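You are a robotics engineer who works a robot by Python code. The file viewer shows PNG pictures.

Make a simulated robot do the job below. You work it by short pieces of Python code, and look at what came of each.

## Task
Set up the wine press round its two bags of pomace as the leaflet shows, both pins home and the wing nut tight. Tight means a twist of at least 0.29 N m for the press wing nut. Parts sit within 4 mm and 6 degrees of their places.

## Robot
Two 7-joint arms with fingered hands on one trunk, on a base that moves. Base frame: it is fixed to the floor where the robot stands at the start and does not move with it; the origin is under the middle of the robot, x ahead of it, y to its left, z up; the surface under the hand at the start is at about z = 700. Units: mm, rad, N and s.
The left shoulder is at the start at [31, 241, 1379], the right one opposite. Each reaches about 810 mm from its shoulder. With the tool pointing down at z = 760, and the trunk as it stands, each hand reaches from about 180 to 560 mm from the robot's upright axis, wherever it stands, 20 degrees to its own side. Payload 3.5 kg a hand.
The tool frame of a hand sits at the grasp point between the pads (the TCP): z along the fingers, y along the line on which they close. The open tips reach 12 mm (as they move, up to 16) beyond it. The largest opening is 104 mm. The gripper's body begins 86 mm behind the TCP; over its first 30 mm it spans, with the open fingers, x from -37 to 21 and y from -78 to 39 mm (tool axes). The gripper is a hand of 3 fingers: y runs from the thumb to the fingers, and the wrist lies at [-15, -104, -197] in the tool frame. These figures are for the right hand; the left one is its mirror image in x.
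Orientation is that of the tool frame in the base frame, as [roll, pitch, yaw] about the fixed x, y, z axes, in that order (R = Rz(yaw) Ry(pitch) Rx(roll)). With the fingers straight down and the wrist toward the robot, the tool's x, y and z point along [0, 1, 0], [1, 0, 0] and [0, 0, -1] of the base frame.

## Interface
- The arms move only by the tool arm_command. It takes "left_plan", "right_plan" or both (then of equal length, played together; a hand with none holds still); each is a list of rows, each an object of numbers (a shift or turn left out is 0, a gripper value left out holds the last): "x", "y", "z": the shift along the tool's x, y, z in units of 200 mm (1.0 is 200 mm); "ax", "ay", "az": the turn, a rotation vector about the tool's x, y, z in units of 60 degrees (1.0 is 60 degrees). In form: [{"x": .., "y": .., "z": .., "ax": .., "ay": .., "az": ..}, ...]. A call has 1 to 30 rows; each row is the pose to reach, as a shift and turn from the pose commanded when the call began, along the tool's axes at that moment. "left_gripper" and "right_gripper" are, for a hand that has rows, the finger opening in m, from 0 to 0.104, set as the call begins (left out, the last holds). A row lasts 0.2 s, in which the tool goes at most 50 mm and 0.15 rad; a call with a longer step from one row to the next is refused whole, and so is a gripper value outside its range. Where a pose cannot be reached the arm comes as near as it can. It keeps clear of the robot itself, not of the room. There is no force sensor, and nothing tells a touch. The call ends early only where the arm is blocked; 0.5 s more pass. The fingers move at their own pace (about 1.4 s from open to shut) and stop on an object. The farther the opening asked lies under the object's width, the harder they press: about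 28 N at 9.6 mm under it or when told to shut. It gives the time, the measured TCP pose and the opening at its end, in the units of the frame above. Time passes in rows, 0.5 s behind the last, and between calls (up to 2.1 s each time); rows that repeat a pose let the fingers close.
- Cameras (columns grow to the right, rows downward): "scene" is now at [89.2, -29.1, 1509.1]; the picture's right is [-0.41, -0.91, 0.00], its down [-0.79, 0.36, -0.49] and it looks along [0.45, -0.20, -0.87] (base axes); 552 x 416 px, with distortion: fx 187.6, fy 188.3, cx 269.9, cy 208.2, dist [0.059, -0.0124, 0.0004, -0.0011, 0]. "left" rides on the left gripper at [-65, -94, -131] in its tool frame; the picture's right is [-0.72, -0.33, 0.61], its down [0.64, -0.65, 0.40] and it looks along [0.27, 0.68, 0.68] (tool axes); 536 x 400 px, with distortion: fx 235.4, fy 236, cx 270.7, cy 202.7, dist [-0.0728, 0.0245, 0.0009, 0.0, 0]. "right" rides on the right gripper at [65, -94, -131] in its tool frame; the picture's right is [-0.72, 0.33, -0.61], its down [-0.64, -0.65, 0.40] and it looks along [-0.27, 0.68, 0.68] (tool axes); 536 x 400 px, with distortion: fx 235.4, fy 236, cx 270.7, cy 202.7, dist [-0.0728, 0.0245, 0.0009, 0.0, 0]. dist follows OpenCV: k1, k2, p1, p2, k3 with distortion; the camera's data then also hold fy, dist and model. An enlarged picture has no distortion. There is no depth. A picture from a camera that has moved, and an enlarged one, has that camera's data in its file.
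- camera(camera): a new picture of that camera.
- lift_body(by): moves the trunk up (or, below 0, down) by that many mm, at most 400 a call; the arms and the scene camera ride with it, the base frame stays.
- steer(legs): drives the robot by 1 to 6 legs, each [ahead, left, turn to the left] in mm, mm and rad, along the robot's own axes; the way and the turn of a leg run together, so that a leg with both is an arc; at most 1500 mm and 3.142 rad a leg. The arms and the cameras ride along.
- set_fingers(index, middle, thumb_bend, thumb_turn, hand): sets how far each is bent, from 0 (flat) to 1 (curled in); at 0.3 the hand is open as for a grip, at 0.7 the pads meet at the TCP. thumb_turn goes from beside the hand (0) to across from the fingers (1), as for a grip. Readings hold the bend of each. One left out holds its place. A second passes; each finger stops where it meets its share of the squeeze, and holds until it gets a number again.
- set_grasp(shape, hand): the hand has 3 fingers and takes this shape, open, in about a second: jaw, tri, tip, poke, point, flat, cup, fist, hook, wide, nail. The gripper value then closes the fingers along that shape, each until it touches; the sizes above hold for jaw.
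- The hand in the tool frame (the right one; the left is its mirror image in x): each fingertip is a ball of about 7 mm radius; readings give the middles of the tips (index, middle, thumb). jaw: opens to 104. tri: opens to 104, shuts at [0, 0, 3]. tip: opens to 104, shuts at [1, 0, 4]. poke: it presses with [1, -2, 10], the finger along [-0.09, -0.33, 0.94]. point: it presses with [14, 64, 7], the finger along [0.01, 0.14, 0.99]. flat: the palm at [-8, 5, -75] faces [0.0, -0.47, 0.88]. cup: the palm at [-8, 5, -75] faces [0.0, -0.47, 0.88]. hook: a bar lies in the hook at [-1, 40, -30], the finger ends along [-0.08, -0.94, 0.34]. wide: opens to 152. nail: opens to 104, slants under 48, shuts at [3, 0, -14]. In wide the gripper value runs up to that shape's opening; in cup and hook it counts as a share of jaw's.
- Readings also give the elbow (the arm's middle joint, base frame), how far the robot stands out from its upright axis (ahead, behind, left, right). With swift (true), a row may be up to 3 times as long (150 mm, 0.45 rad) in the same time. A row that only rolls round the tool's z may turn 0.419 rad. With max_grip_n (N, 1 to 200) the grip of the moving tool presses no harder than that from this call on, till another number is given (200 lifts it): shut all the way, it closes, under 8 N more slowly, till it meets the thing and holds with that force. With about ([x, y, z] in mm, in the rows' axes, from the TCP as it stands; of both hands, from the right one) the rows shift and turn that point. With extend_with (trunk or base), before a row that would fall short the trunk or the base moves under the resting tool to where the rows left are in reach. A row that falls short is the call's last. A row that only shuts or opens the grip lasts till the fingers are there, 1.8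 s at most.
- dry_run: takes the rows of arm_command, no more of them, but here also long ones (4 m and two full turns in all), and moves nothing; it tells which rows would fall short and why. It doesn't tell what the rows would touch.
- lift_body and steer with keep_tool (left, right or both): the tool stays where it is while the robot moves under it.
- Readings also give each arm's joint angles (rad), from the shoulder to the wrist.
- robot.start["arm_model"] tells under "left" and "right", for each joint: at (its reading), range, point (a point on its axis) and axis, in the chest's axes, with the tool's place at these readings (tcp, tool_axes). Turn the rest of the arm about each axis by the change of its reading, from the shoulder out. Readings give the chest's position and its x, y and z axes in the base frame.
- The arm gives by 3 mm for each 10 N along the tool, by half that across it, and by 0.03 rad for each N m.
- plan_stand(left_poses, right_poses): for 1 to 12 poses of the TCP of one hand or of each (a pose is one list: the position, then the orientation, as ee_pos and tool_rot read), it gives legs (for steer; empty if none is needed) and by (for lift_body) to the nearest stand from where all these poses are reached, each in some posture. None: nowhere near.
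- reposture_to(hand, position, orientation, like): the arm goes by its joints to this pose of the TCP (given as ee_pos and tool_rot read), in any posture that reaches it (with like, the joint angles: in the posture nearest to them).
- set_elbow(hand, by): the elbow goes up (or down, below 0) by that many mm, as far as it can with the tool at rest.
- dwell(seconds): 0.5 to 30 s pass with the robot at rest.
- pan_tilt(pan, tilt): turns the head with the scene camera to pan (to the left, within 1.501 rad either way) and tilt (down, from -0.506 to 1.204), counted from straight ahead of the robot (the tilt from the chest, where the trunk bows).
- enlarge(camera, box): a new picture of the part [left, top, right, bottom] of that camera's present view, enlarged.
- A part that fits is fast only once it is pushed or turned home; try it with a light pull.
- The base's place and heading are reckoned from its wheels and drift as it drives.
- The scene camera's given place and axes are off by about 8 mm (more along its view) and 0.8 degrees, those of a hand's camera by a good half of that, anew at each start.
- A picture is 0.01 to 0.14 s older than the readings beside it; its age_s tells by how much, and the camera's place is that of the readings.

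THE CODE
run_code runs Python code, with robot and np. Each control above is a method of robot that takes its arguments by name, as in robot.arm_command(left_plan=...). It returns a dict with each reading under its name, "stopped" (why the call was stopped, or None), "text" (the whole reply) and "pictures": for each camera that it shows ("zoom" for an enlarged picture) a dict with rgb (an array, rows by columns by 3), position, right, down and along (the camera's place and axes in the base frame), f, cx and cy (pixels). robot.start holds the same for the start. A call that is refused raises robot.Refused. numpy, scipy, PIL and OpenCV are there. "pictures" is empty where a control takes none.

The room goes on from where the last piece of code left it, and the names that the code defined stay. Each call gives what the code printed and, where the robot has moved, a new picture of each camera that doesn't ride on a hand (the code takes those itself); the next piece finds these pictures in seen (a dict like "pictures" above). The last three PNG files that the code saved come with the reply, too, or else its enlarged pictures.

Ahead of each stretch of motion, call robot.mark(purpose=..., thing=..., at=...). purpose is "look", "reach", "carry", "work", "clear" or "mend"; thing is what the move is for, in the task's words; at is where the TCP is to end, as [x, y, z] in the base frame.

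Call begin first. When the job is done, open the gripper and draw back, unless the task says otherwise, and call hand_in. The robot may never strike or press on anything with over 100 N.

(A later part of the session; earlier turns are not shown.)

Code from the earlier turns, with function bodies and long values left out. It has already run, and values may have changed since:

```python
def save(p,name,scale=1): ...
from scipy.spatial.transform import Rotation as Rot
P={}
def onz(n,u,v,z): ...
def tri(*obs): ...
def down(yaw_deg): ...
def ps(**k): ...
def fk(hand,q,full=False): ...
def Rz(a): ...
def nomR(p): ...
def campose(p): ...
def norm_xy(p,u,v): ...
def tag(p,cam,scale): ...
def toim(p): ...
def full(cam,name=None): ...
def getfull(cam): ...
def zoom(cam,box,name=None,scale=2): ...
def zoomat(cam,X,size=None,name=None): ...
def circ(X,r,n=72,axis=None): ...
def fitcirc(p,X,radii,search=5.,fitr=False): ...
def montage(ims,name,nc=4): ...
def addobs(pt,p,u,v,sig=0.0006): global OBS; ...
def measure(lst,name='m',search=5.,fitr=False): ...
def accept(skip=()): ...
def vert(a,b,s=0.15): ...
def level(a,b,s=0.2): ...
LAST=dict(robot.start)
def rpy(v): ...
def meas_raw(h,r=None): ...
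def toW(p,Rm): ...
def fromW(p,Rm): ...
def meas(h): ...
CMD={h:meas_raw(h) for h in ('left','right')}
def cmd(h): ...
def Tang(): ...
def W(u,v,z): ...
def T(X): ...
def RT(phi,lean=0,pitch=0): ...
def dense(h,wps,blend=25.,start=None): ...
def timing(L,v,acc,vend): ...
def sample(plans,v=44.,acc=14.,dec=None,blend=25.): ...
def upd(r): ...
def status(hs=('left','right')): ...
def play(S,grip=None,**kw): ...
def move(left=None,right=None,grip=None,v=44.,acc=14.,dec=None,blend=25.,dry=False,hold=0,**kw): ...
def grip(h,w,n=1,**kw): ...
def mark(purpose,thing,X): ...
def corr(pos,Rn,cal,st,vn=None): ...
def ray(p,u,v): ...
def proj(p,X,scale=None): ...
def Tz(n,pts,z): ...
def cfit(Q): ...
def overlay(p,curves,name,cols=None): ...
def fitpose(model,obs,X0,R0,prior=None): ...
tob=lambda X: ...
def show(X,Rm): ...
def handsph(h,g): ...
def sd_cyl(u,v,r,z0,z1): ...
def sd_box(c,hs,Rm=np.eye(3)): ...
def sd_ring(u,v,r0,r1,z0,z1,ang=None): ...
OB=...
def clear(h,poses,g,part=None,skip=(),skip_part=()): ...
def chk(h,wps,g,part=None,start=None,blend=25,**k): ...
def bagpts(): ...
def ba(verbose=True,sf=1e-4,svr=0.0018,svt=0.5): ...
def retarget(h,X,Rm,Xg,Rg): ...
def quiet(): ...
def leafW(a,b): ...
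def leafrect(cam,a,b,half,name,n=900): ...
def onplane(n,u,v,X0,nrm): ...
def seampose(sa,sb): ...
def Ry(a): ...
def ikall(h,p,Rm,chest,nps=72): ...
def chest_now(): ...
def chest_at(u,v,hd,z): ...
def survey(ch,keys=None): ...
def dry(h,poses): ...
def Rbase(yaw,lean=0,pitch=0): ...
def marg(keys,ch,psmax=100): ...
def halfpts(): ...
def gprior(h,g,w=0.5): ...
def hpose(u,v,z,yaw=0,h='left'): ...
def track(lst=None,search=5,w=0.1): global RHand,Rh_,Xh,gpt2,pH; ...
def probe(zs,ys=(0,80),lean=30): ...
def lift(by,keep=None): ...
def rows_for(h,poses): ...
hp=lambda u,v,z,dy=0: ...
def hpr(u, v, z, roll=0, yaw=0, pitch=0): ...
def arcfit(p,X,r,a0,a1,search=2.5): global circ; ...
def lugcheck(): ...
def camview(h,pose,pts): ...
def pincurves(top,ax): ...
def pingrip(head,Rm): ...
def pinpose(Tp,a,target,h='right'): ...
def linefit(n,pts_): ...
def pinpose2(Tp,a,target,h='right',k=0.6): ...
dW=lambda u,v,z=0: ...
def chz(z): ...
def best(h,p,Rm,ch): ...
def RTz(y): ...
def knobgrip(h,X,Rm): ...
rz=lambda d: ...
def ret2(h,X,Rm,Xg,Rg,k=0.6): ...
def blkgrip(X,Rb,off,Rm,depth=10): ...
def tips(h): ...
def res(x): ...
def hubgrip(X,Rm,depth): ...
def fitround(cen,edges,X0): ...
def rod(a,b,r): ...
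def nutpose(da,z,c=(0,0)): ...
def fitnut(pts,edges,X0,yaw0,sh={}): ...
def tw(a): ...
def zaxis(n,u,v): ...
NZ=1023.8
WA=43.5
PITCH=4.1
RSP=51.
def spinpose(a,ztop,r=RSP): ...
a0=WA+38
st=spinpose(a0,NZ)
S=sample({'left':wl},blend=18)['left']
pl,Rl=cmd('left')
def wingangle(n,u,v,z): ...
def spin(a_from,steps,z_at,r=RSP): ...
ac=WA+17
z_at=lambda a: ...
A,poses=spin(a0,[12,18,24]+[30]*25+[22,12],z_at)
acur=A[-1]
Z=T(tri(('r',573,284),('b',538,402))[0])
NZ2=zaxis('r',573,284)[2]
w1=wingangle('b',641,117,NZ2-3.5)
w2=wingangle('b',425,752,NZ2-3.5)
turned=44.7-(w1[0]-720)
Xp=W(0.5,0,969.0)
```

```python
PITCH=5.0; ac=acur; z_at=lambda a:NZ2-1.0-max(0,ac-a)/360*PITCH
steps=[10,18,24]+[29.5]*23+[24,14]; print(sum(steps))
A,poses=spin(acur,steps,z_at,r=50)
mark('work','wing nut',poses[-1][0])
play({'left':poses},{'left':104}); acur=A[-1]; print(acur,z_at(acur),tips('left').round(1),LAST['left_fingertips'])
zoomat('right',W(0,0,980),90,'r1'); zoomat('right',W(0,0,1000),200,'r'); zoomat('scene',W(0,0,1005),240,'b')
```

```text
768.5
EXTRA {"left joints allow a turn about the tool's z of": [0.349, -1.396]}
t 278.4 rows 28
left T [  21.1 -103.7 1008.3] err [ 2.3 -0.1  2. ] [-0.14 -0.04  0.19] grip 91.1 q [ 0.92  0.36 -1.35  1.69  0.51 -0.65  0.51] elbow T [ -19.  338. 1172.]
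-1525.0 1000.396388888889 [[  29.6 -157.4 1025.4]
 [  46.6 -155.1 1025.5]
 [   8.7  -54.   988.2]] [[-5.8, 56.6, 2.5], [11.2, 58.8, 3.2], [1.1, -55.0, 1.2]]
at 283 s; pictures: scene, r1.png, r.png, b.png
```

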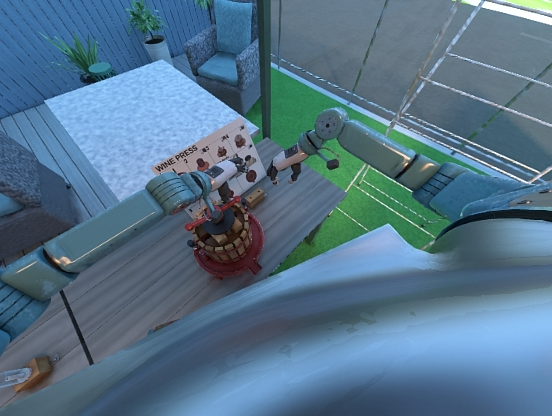

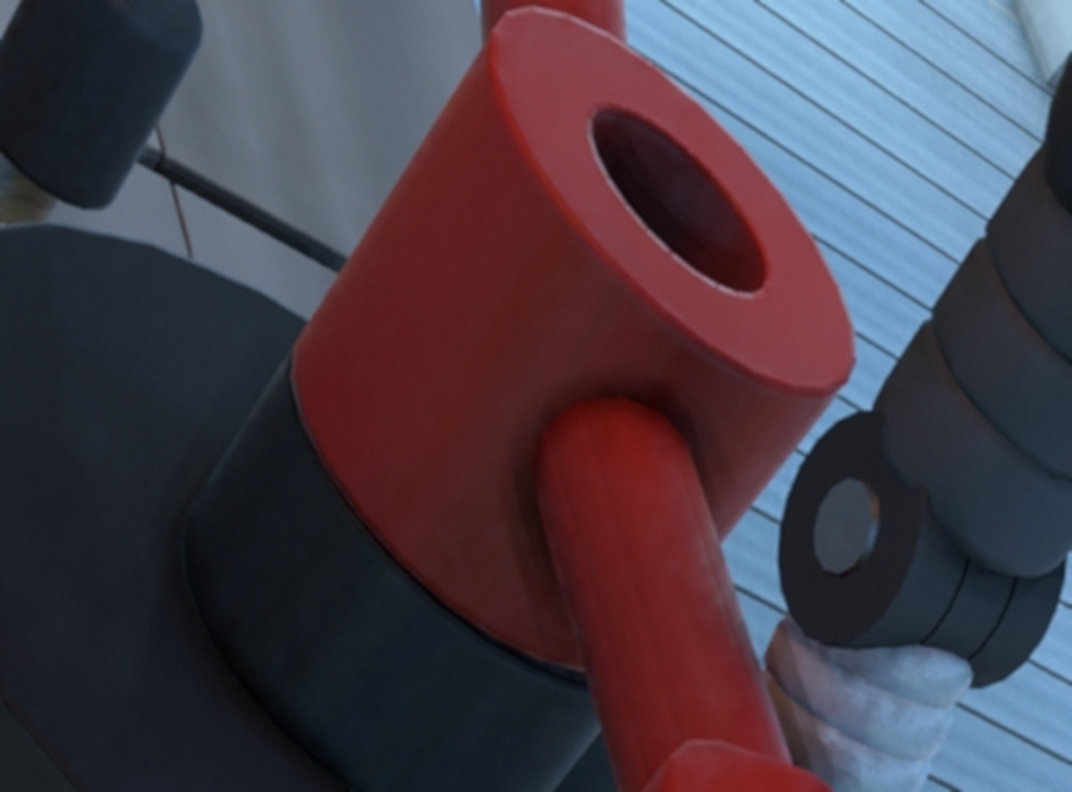

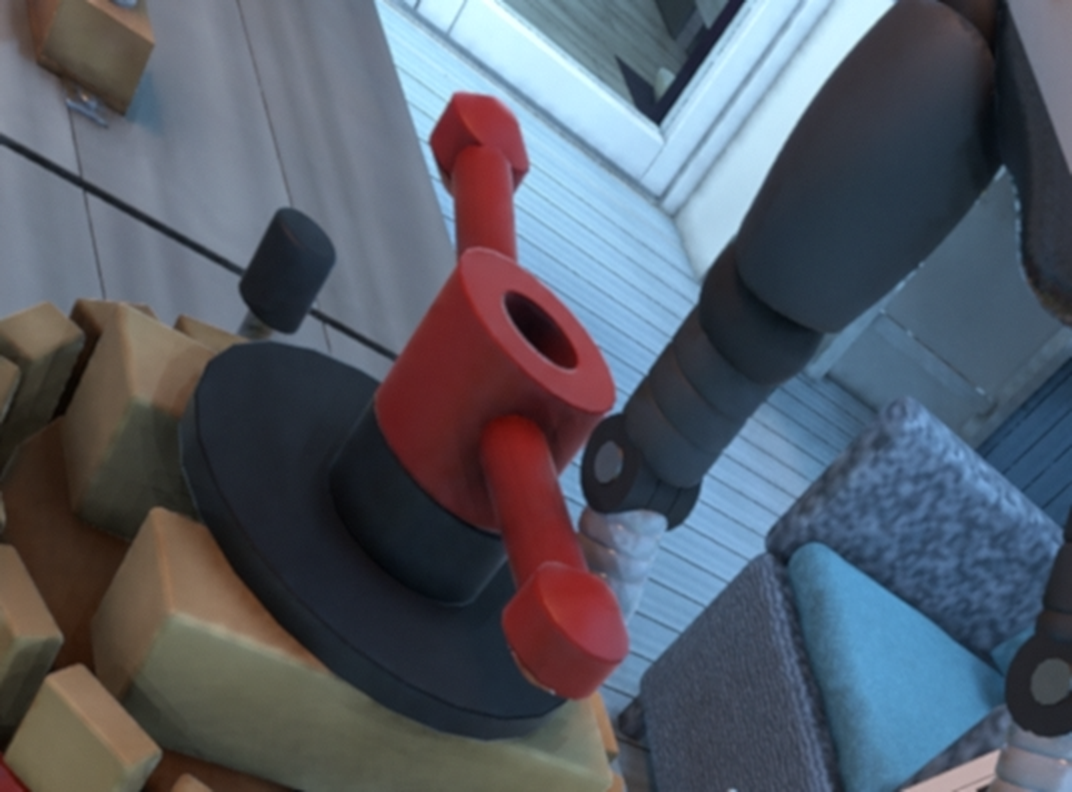

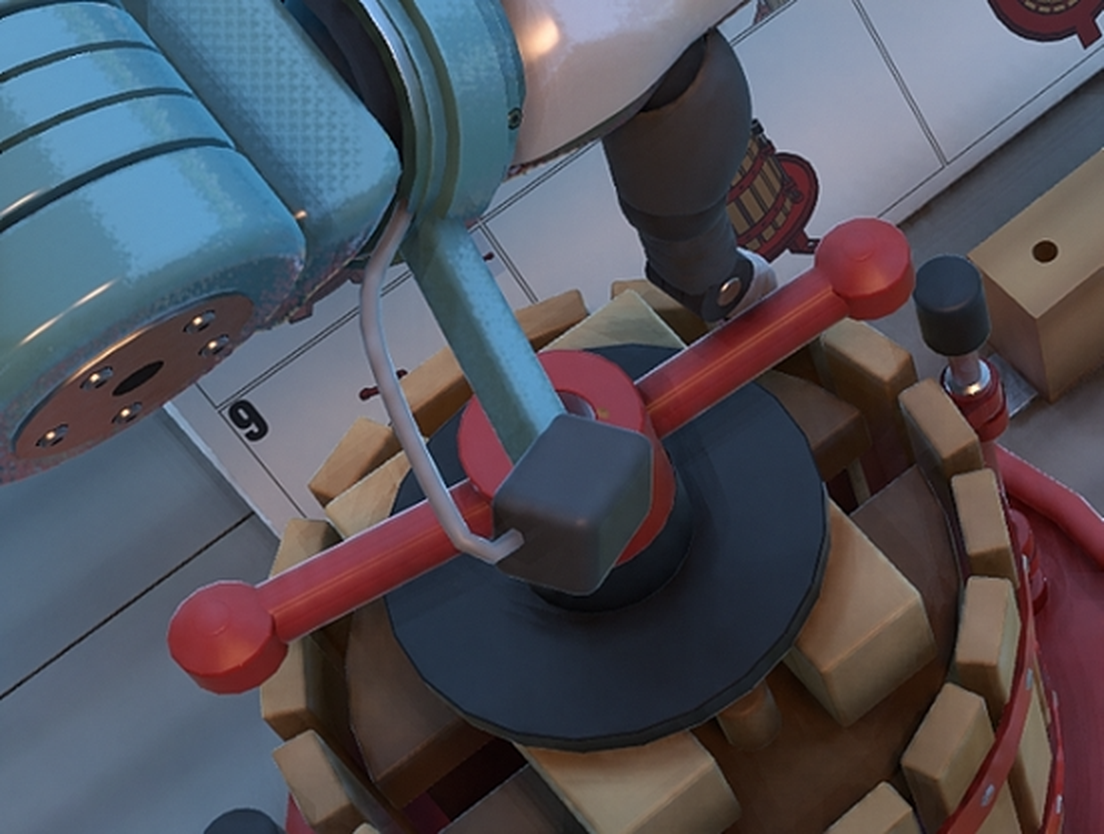

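```python
NZ3=zaxis('r',541,330)[2]; w1=wingangle('b',859,254,NZ3-3.5); w2=wingangle('b',219,631,NZ3-3.5); print(NZ3,w1,w2)
WA=(w1[0]+w2[0]-180)/2
def couple(f,z): 
    Rm=RT(f); return (W(0,0,z)+Rm[:,0]*2.5,Rm)
f0=WA+19+11; zc=NZ3-11-4+3.2
e_=78*np.array([np.cos(np.radians(WA)),np.sin(np.radians(WA))])
OB.pop('sweep',None); OB['nutA']=sd_cyl(0,0,19.8,NZ3-31.7,NZ3); OB['nutW']=rod((*e_,NZ3-11),(*-e_,NZ3-11),7); OB['nutK1']=sd_cyl(*e_,11.5,NZ3-20,NZ3-3); OB['nutK2']=sd_cyl(*-e_,11.5,NZ3-20,NZ3-3)
pl,Rl=cmd('left')
wl=[(pl+dW(5,0,36),Rl),couple(f0,zc+38),couple(f0,zc)]
chk('left',wl,90,blend=18); clear('left',[wl[-1]],90)
S=sample({'left':wl},v=36,blend=18)['left']
print(len(S),dry('left',S+[couple(f0-a,zc-1) for a in range(15,131,15)]))
mark('reach','wing nut',wl[-1][0])
play({'left':S},{'left':90})
print(LAST['left_fingertips'],tips('left').round(1))
zoomat('right',W(0,0,990),220,'r'); zoomat('scene',W(0,0,995),240,'b'); full('left','a')
```

```text
1001.5 (np.float64(-97.8), np.float64(77.5)) (np.float64(82.0), np.float64(78.8))
clear (mm, step of 51, sphere): {('hand', 'spindle'): (20.9, 23, 0), ('hand', 'plate'): (29.1, 0, 0), ('hand', 'hub'): (27.7, 50, 0), ('hand', 'nutA'): (12.1, 20, 0), ('hand', 'nutW'): (-4.6, 0, 1), ('hand', 'nutK1'): (5.7, 0, 0), ('hand', 'nutK2'): (15.7, 50, 1)}
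clear (mm, step of 1, sphere): {('hand', 'plate'): (29.7, 0, 0), ('hand', 'hub'): (27.7, 0, 0), ('hand', 'nutA'): (23.3, 0, 0), ('hand', 'nutW'): (8.1, 0, 0), ('hand', 'nutK1'): (15.2, 0, 7), ('hand', 'nutK2'): (15.7, 0, 1)}
8 every row is in reach
left fingertips at the last pose, as now bent (base frame): [[364.0, -230.0, 987.0], [355.0, -244.0, 986.0], [461.0, -287.0, 989.0]]
EXTRA {"left joints allow a turn about the tool's z of": [3.316, -1.396]}
t 287.8 rows 8
left T [  5.1   0.3 991.4] err [ 2.8 -0.7  1.7] [-0.28 -0.17 -0.03] grip 91.2 q [ 0.99  0.53 -1.42  1.93  0.66 -1.04  0.62] elbow T [  -8.  381. 1196.]
[[-6.1, 49.4, 6.2], [10.5, 52.4, 4.6], [-0.1, -53.4, 2.9]] [[ 18.1 -47.8 985.5]
 [ 34.6 -44.4 987.1]
 [-15.   49.7 988.2]]
at 288 s; pictures: scene, r.png, b.png, a.png
```

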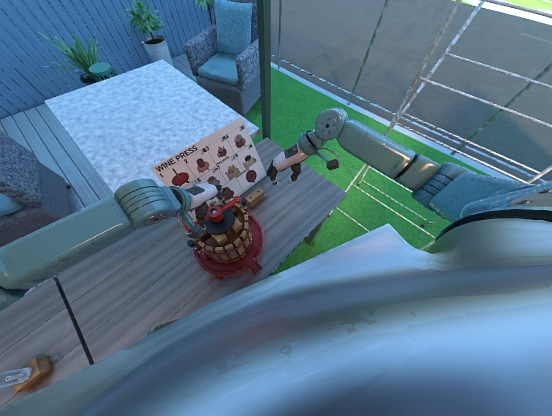

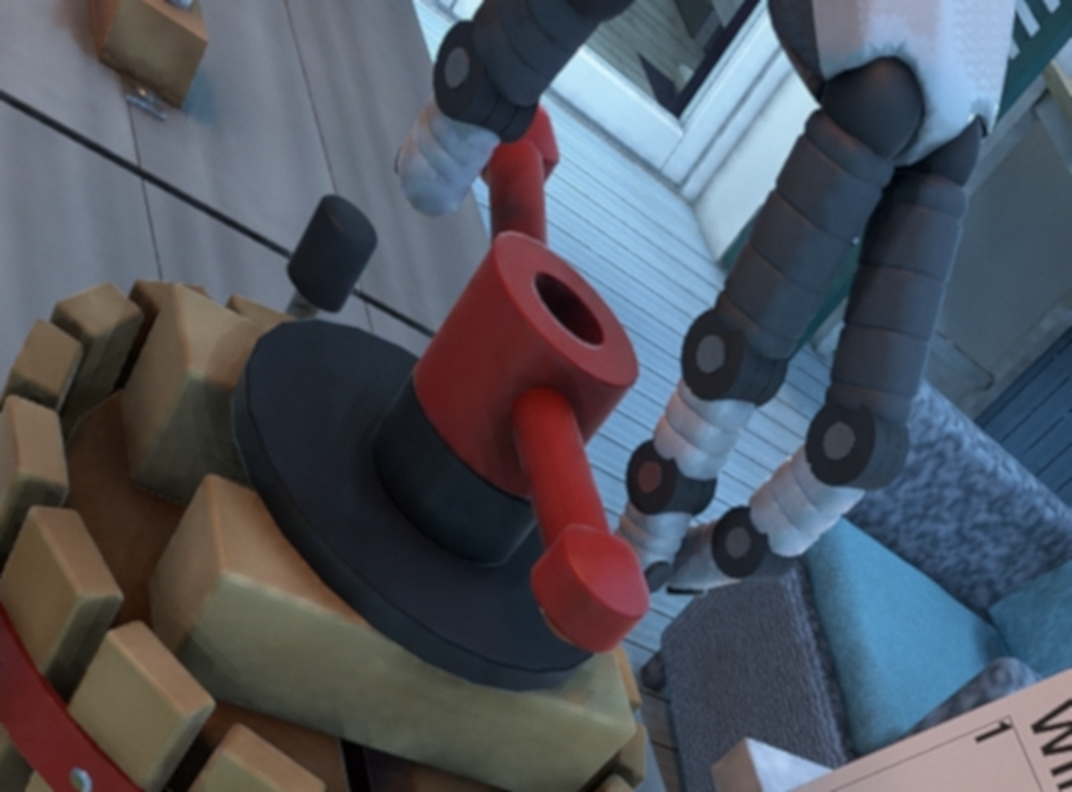

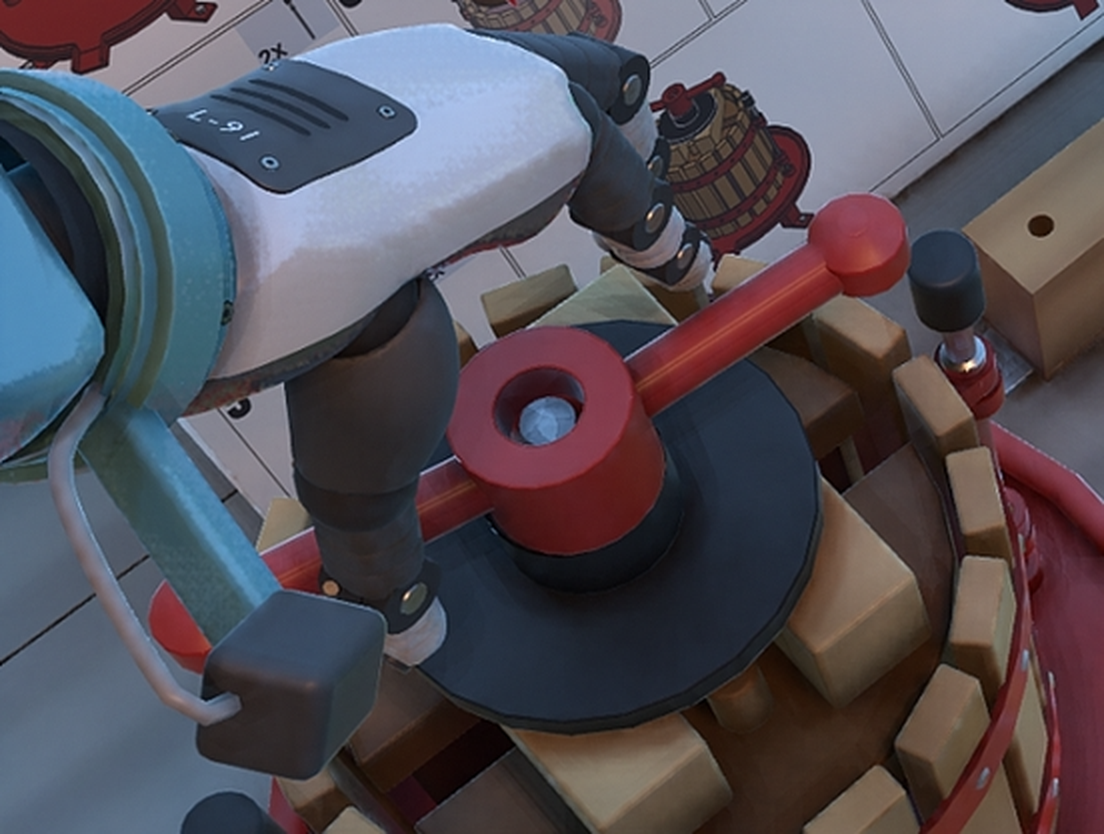

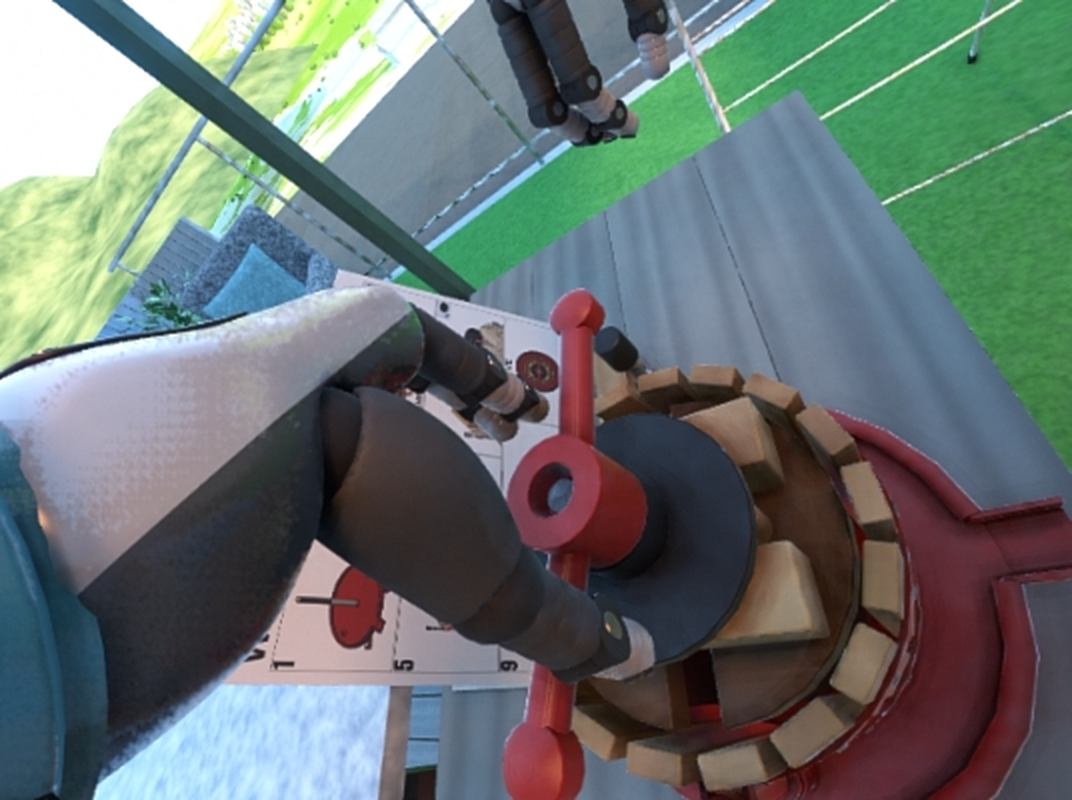

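```python
def yawerr():
    p,Rm=meas('left'); pc,Rc=cmd('left'); return np.degrees(Rot.from_matrix(Rm@Rc.T).as_rotvec()[2])
def cpl(f):
    p,Rm=couple(f,zc-0.8-max(0,f0-11-f)/360*5); return (p+dW(-1.2,0.3),Rm)
f=f0; log=[]; ims=[]
mark('work','wing nut',cpl(f0-60)[0])
def step(d):
    global f
    n=int(np.ceil(d/7.5)); r=robot.arm_command(left_plan=rows_for('left',[cpl(f-d*(i+1)/n) for i in range(n)])); upd(r); f-=d; CMD['left']=fromW(*cpl(f))
    e=yawerr(); k='t%d'%len(log); p=zoomat('scene',W(0,0,995),240); P[k]=p; log.append((f,e)); print(round(f,1),'yaw lag',round(e,2),'N m',round(np.radians(e)/0.03,2),r['stopped'],LAST['left_fingertips'],(T(meas('left')[0])-T(cmd('left')[0])).round(1)); return e,r['stopped']
e,s_=step(22)
while e<1.25 and not s_ and f>-190 and len(log)<9:
    e,s_=step(12 if e<0.55 else 6 if e<0.9 else 4)
montage([toim(P['t%d'%i]).resize((552,417)) for i in range(len(log))],'m',3)
zoomat('right',W(0,0,990),220,'r'); zoomat('scene',W(0,0,995),240,'b')
```

```text
-89.9 yaw lag 0.08 N m 0.05 None [[-5.7, 52.4, 5.4], [10.5, 52.4, 4.6], [-1.1, -52.8, 3.1]] [ 2.3 -1.8  0.9]
-101.9 yaw lag -0.01 N m -0.01 None [[-6.1, 51.7, 4.2], [10.5, 52.4, 4.6], [0.0, -52.7, 3.3]] [ 2.6 -0.3  0.8]
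-113.9 yaw lag 0.07 N m 0.04 None [[-6.1, 51.7, 4.2], [10.5, 52.4, 4.6], [0.0, -52.7, 3.3]] [2.6 0.2 0.7]
-125.9 yaw lag -0.07 N m -0.04 None [[-6.2, 51.6, 4.6], [10.5, 52.4, 4.6], [-1.6, -52.9, 3.0]] [ 2.1 -1.   0.8]
-137.9 yaw lag 0.3 N m 0.17 None [[-5.5, 52.0, 2.8], [10.5, 52.4, 4.6], [-1.2, -54.0, 3.2]] [ 1.9 -0.7  0.4]
-149.9 yaw lag 0.78 N m 0.45 None [[-4.0, 50.9, 4.3], [11.3, 49.3, 2.9], [-4.1, -49.5, 3.8]] [ 2.1 -1.7  1.7]
-155.9 yaw lag 0.71 N m 0.41 None [[-2.9, 50.8, 4.1], [11.0, 50.6, 4.5], [-5.0, -49.6, 3.9]] [ 2.3 -1.7  1.5]
-161.9 yaw lag 1.26 N m 0.73 None [[-1.9, 53.0, 3.0], [10.4, 52.0, 3.6], [-5.9, -50.9, 3.8]] [ 2.5 -1.7  1.7]
at 295 s; pictures: scene, m.png, r.png, b.png
```

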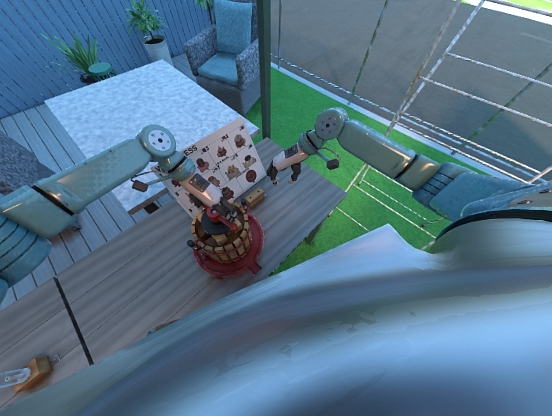

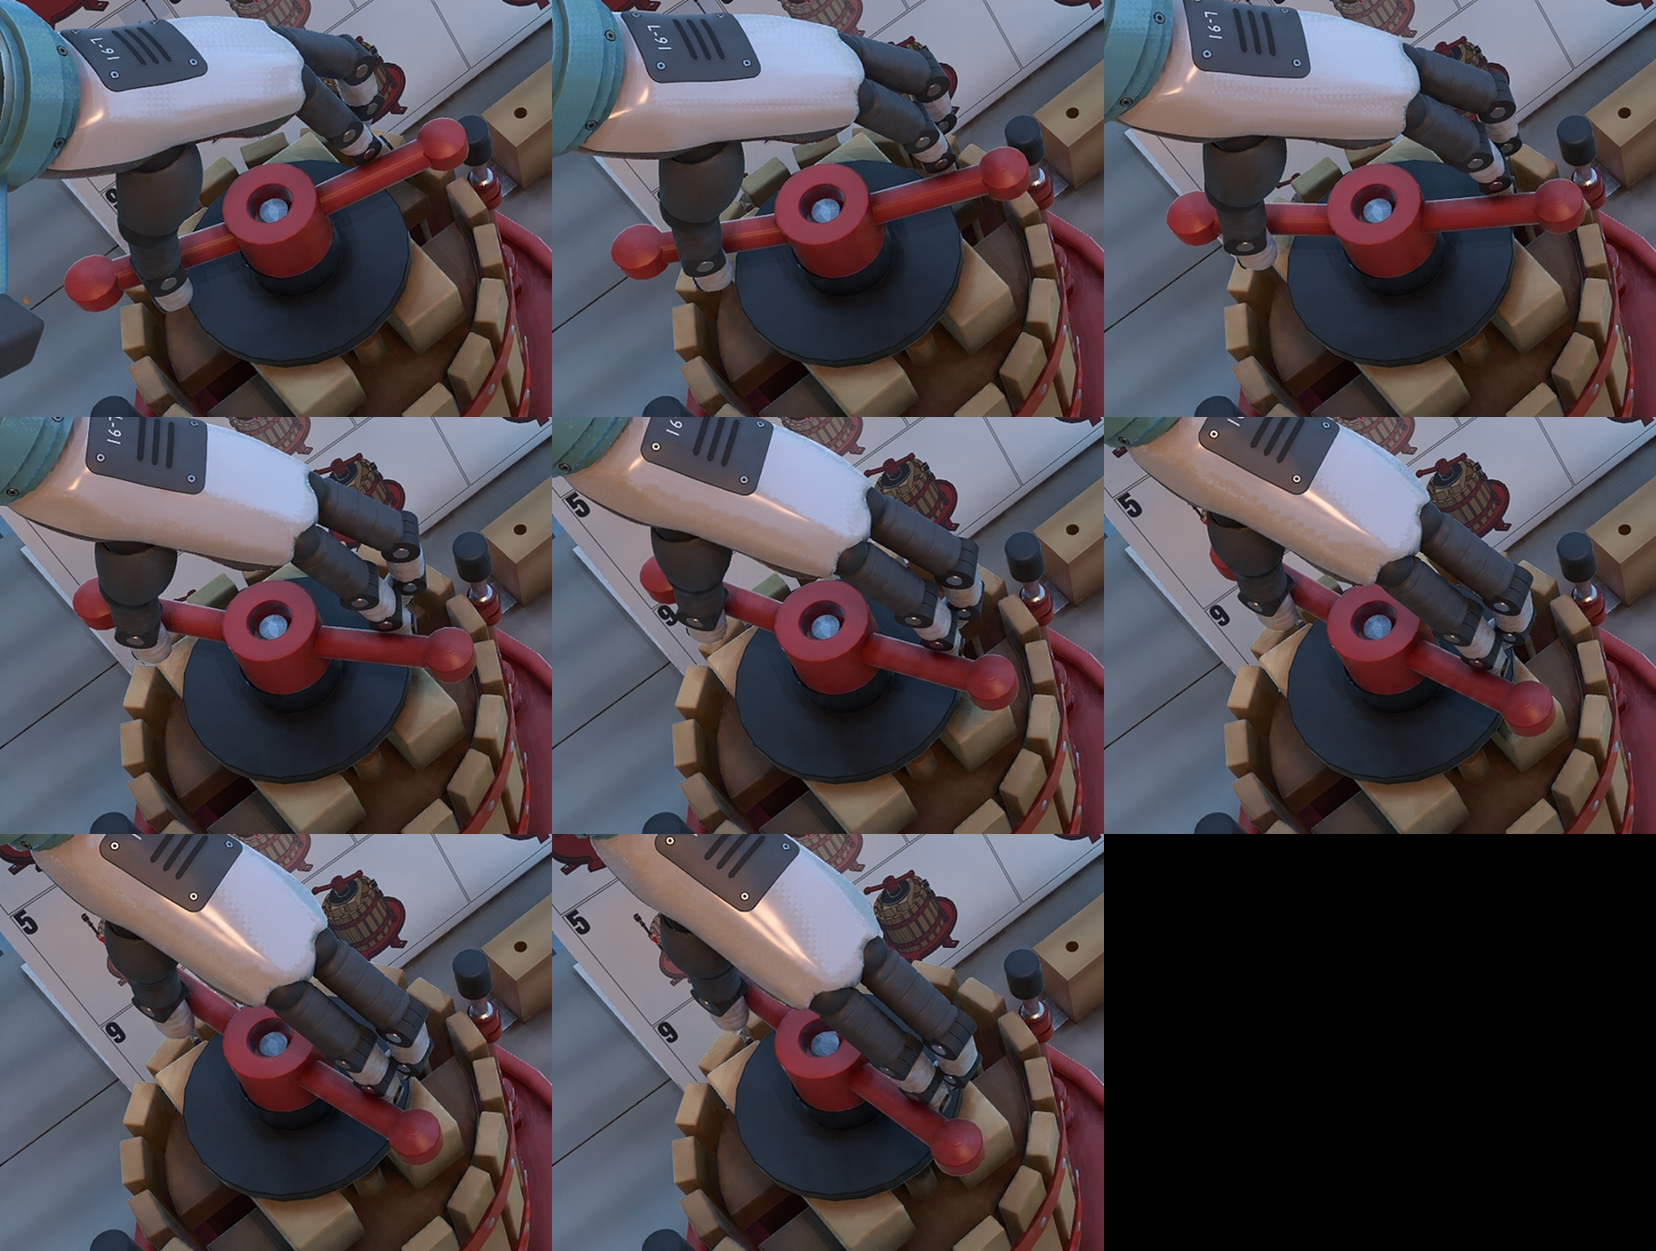

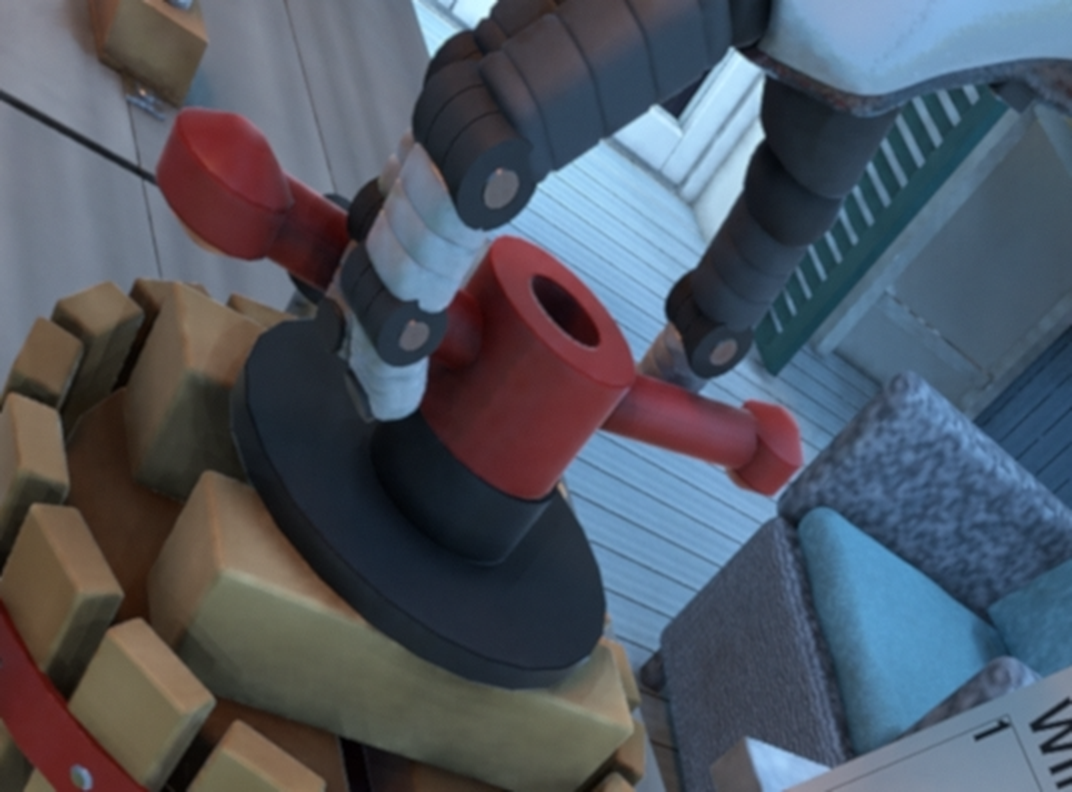

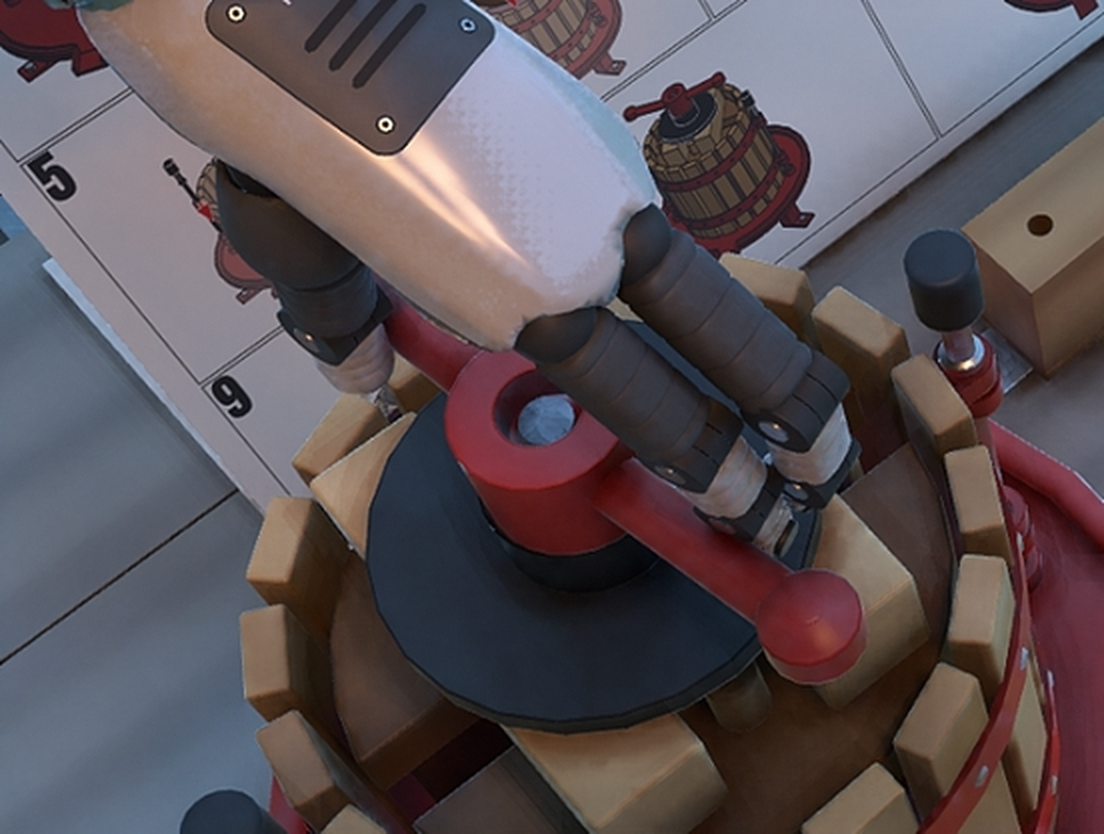

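```python
pts=[(439,141),(451,170),(454,203),(450,235),(440,263),(423,289),(415,300),(405,309)]
for i,(q,(ff,e_)) in enumerate(zip(pts,log)):
    a_,r_=wingangle('t%d'%i,q[0]*2+.5,q[1]*2+.5,997.3); print(round(ff,1),a_,r_,'lead',round(ff-a_,1),'lag',round(e_,2))
print('loaded',wingangle('b',811,620,997.3))
pb=cpl(f+16)
restL=(W(-10,290,1030),RT(-80))
wl=[cpl(f+10),(pb[0]+[0,0,14],pb[1]),(pb[0]+[0,0,48],pb[1]),(W(0,120,1050),RT(-115)),restL]
e_=78*np.array([np.cos(np.radians(-173)),np.sin(np.radians(-173))])
OB['nutW']=rod((*e_,NZ3-12),(*-e_,NZ3-12),7); OB['nutK1']=sd_cyl(*e_,11.5,NZ3-21,NZ3-4); OB['nutK2']=sd_cyl(*-e_,11.5,NZ3-21,NZ3-4)
chk('left',wl[1:],90,start=wl[0],blend=14)
pr,Rr=cmd('right')
move(left=wl,dry=True,blend=14)
```

```text
-89.9 -109.3 76.6 lead 19.4 lag 0.08
-101.9 -121.3 77.8 lead 19.4 lag -0.01
-113.9 -133.5 78.3 lead 19.6 lag 0.07
-125.9 -145.0 79.1 lead 19.1 lag -0.07
-137.9 -154.8 79.5 lead 16.9 lag 0.3
-149.9 -164.4 79.0 lead 14.5 lag 0.78
-155.9 -168.6 79.3 lead 12.7 lag 0.71
-161.9 -172.6 78.7 lead 10.7 lag 1.26
loaded (np.float64(-172.7), np.float64(79.0))
clear (mm, step of 114, sphere): {('hand', 'plate'): (27.9, 0, 0), ('hand', 'hub'): (26.0, 0, 0), ('hand', 'nutA'): (22.3, 0, 0), ('hand', 'nutW'): (0.7, 0, 6), ('hand', 'nutK1'): (6.5, 0, 7), ('hand', 'nutK2'): (8.7, 0, 1)}
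15 rows: every row is in reach
left fingertips at the last pose, as now bent (base frame): [[492.0, -35.0, 1027.0], [505.0, -37.0, 1026.0], [507.0, 67.0, 1026.0]]
at 295 s; pictures: scene
```

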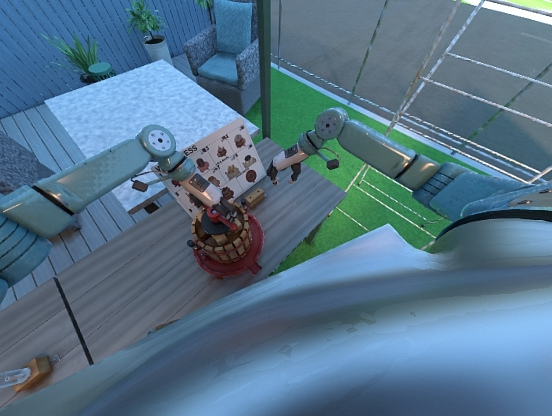

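```python
mark('clear','wing nut',restL[0])
play({'left':[cpl(f+5),cpl(f+11),cpl(f+16)]})
print('yaw lag',yawerr().round(2),LAST['left_fingertips'])
zoomat('scene',W(0,0,995),240,'b'); zoomat('right',W(0,0,990),220,'r')
```

```text
EXTRA {"left joints allow a turn about the tool's z of": [1.92, -3.84]}
t 295.7 rows 3
left T [  1.8  -2.  988.2] err [ 1.6 -0.3  0.2] [ 0.18 -0.06  0.1 ] grip 90.4 q [ 1.19  0.3  -1.47  1.3   1.82 -1.23 -1.33] elbow T [  12.  307. 1234.]
yaw lag 0.1 [[-5.8, 51.0, 4.3], [10.4, 52.0, 3.6], [0.4, -51.7, 3.3]]
at 296 s; pictures: scene, b.png, r.png
```

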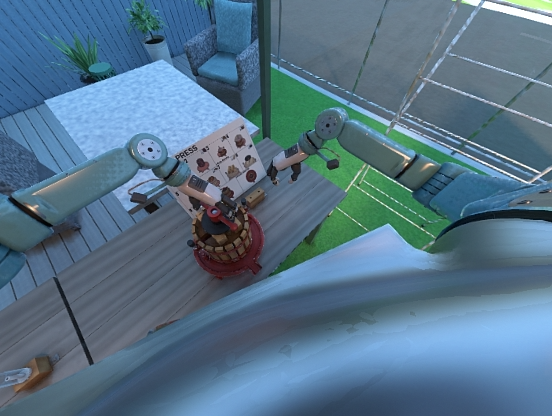

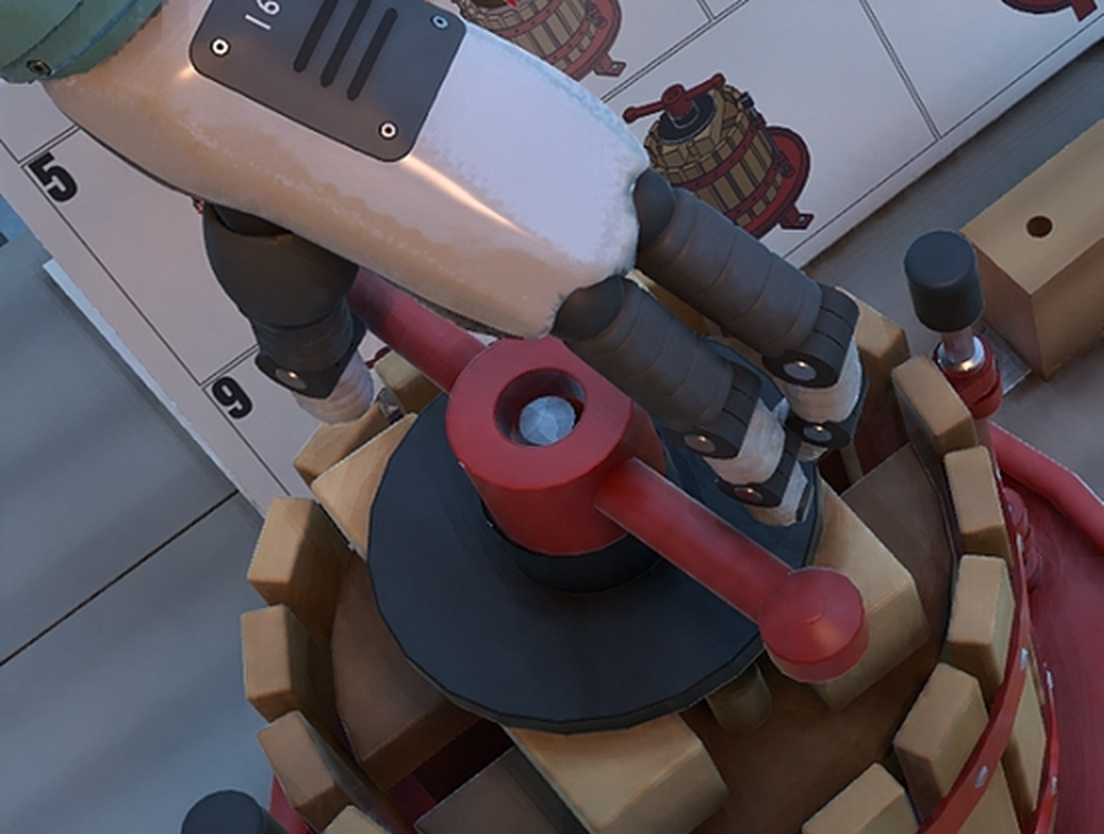

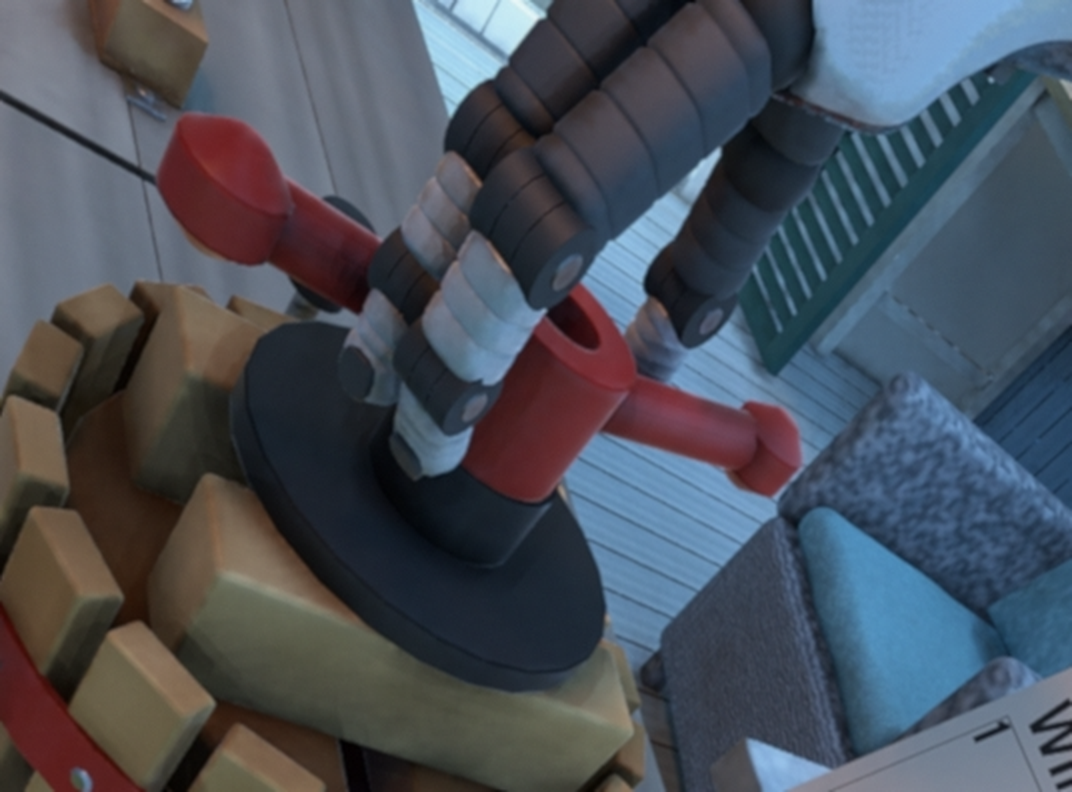

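```python
print(wingangle('b',814,617,997.3))
pb=cmd('left')
move(left=[(pb[0]+[0,0,50],pb[1]),(W(0,120,1050),RT(-115)),restL],blend=18)
zoomat('scene',W(0,0,925),330,'b'); zoomat('right',W(0,-30,880),400,'r'); zoomat('left',W(0,30,880),400,'a')
```

```text
(np.float64(-172.1), np.float64(79.0))
EXTRA {"left joints allow a turn about the tool's z of": [3.491, -0.175]}
t 298.6 rows 13
left T [ -10.   289.7 1029.8] err [-0.  -0.3 -0.2] [-0.11 -0.25 -0.08] grip 90.9 q [ 0.96  1.58 -1.45  2.32  1.45 -0.56 -0.39] elbow T [-137.  621. 1341.]
at 299 s; pictures: scene, b.png, r.png, a.png
```

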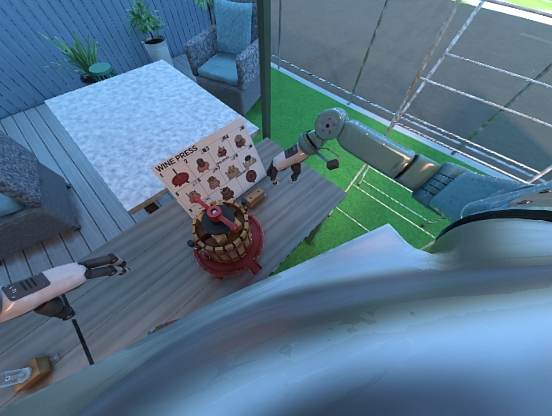

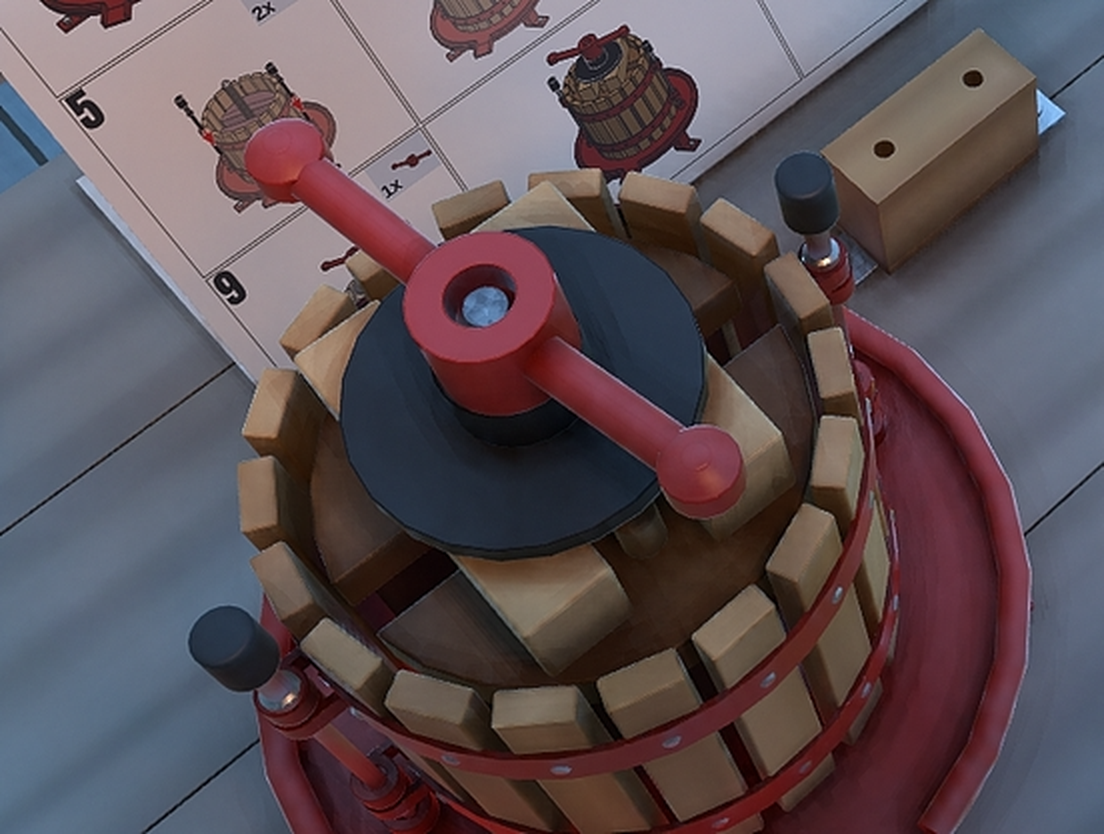

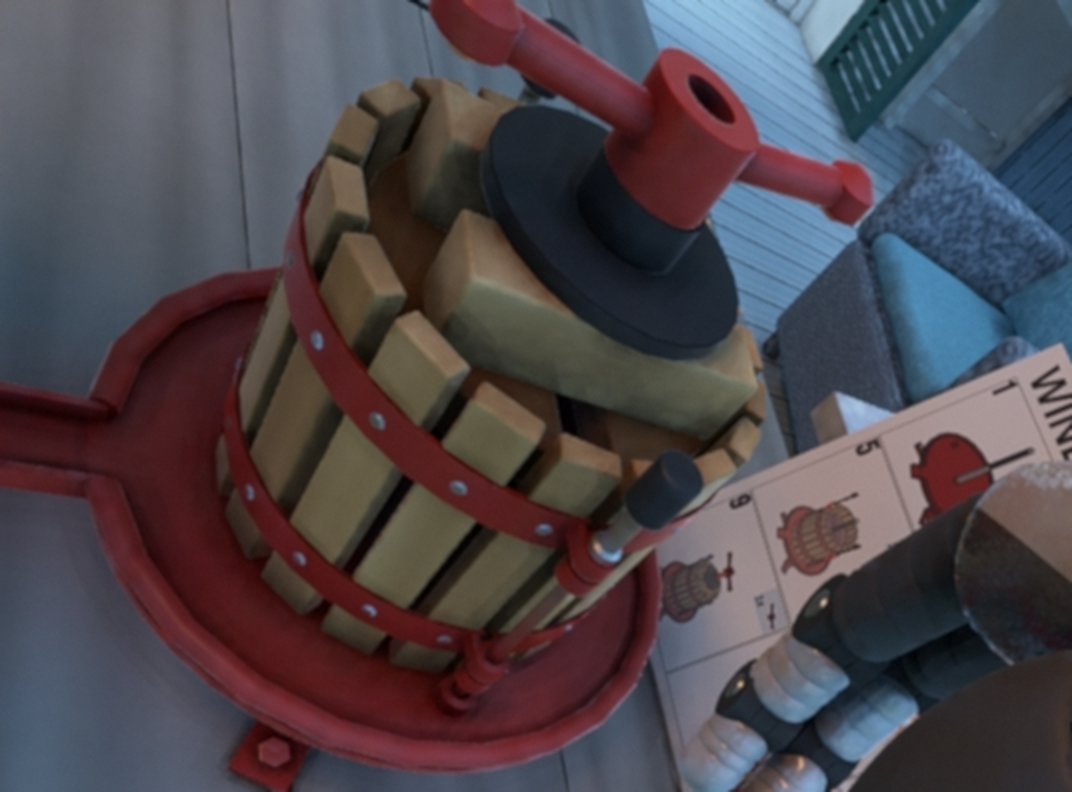

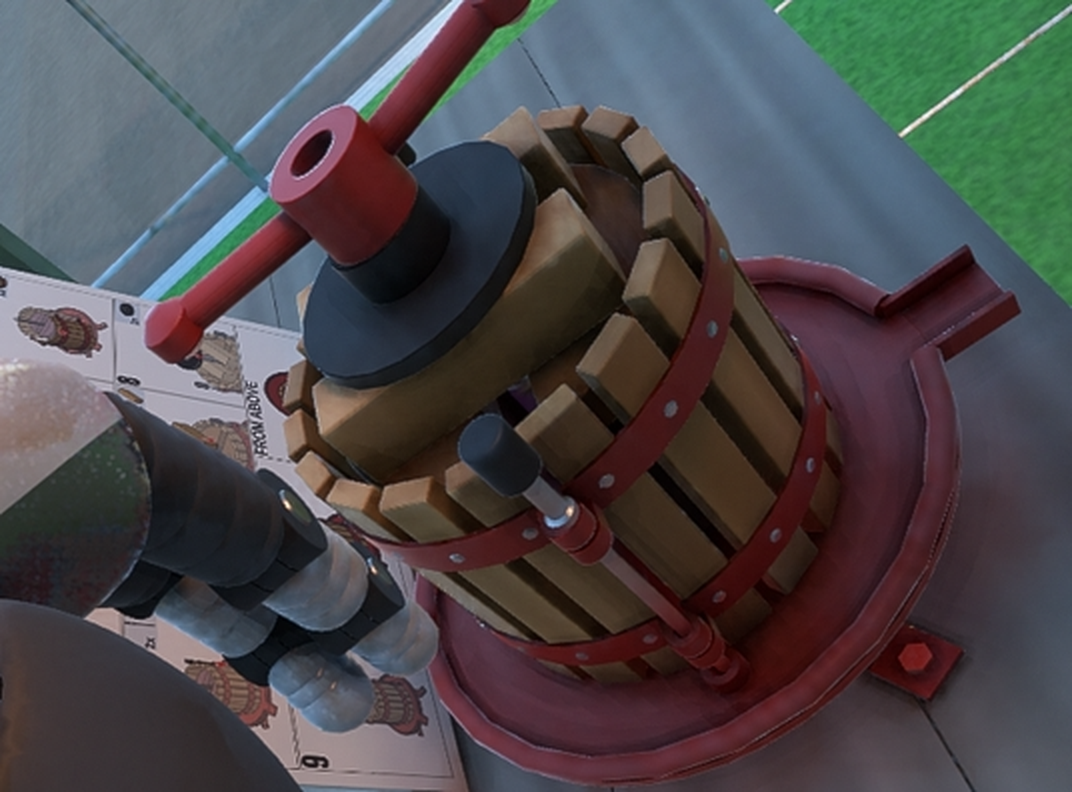

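```python
print('nut',wingangle('b',701,462,997.3),wingangle('b',282,148,997.3),zaxis('b',479,296))
print('blocks',Tz('b',[(526,640),(613,567),(294,360),(783,437),(546,181)],939.5).round(1).tolist())
print('boards',Tz('b',[(377,633),(777,323),(333,583),(733,279)],905).round(1).tolist())
print('pin heads',[T(tri(*o)[0]).round(1).tolist() for o in ((('b',219,634),('a',484,438)),(('b',804,172),('r',681,470)))])
zoomat('right',W(0,-104,835),220,'r'); zoomat('left',W(0,104,835),220,'a'); full('scene','s')
```

```text
nut (np.float64(-171.6), np.float64(78.1)) (np.float64(7.9), np.float64(79.0)) [  0.08   0.33 999.89]
blocks [[-58.0, 46.3], [-57.9, 16.3], [58.7, 42.9], [-60.7, -42.9], [56.6, -47.2]]
boards [[-10.3, 74.3], [-13.8, -74.3], [11.5, 74.6], [8.2, -74.6]]
pin heads [[-1.0, 104.7, 943.5], [-0.8, -103.5, 945.8]]
at 299 s; pictures: r.png, a.png, s.png
```

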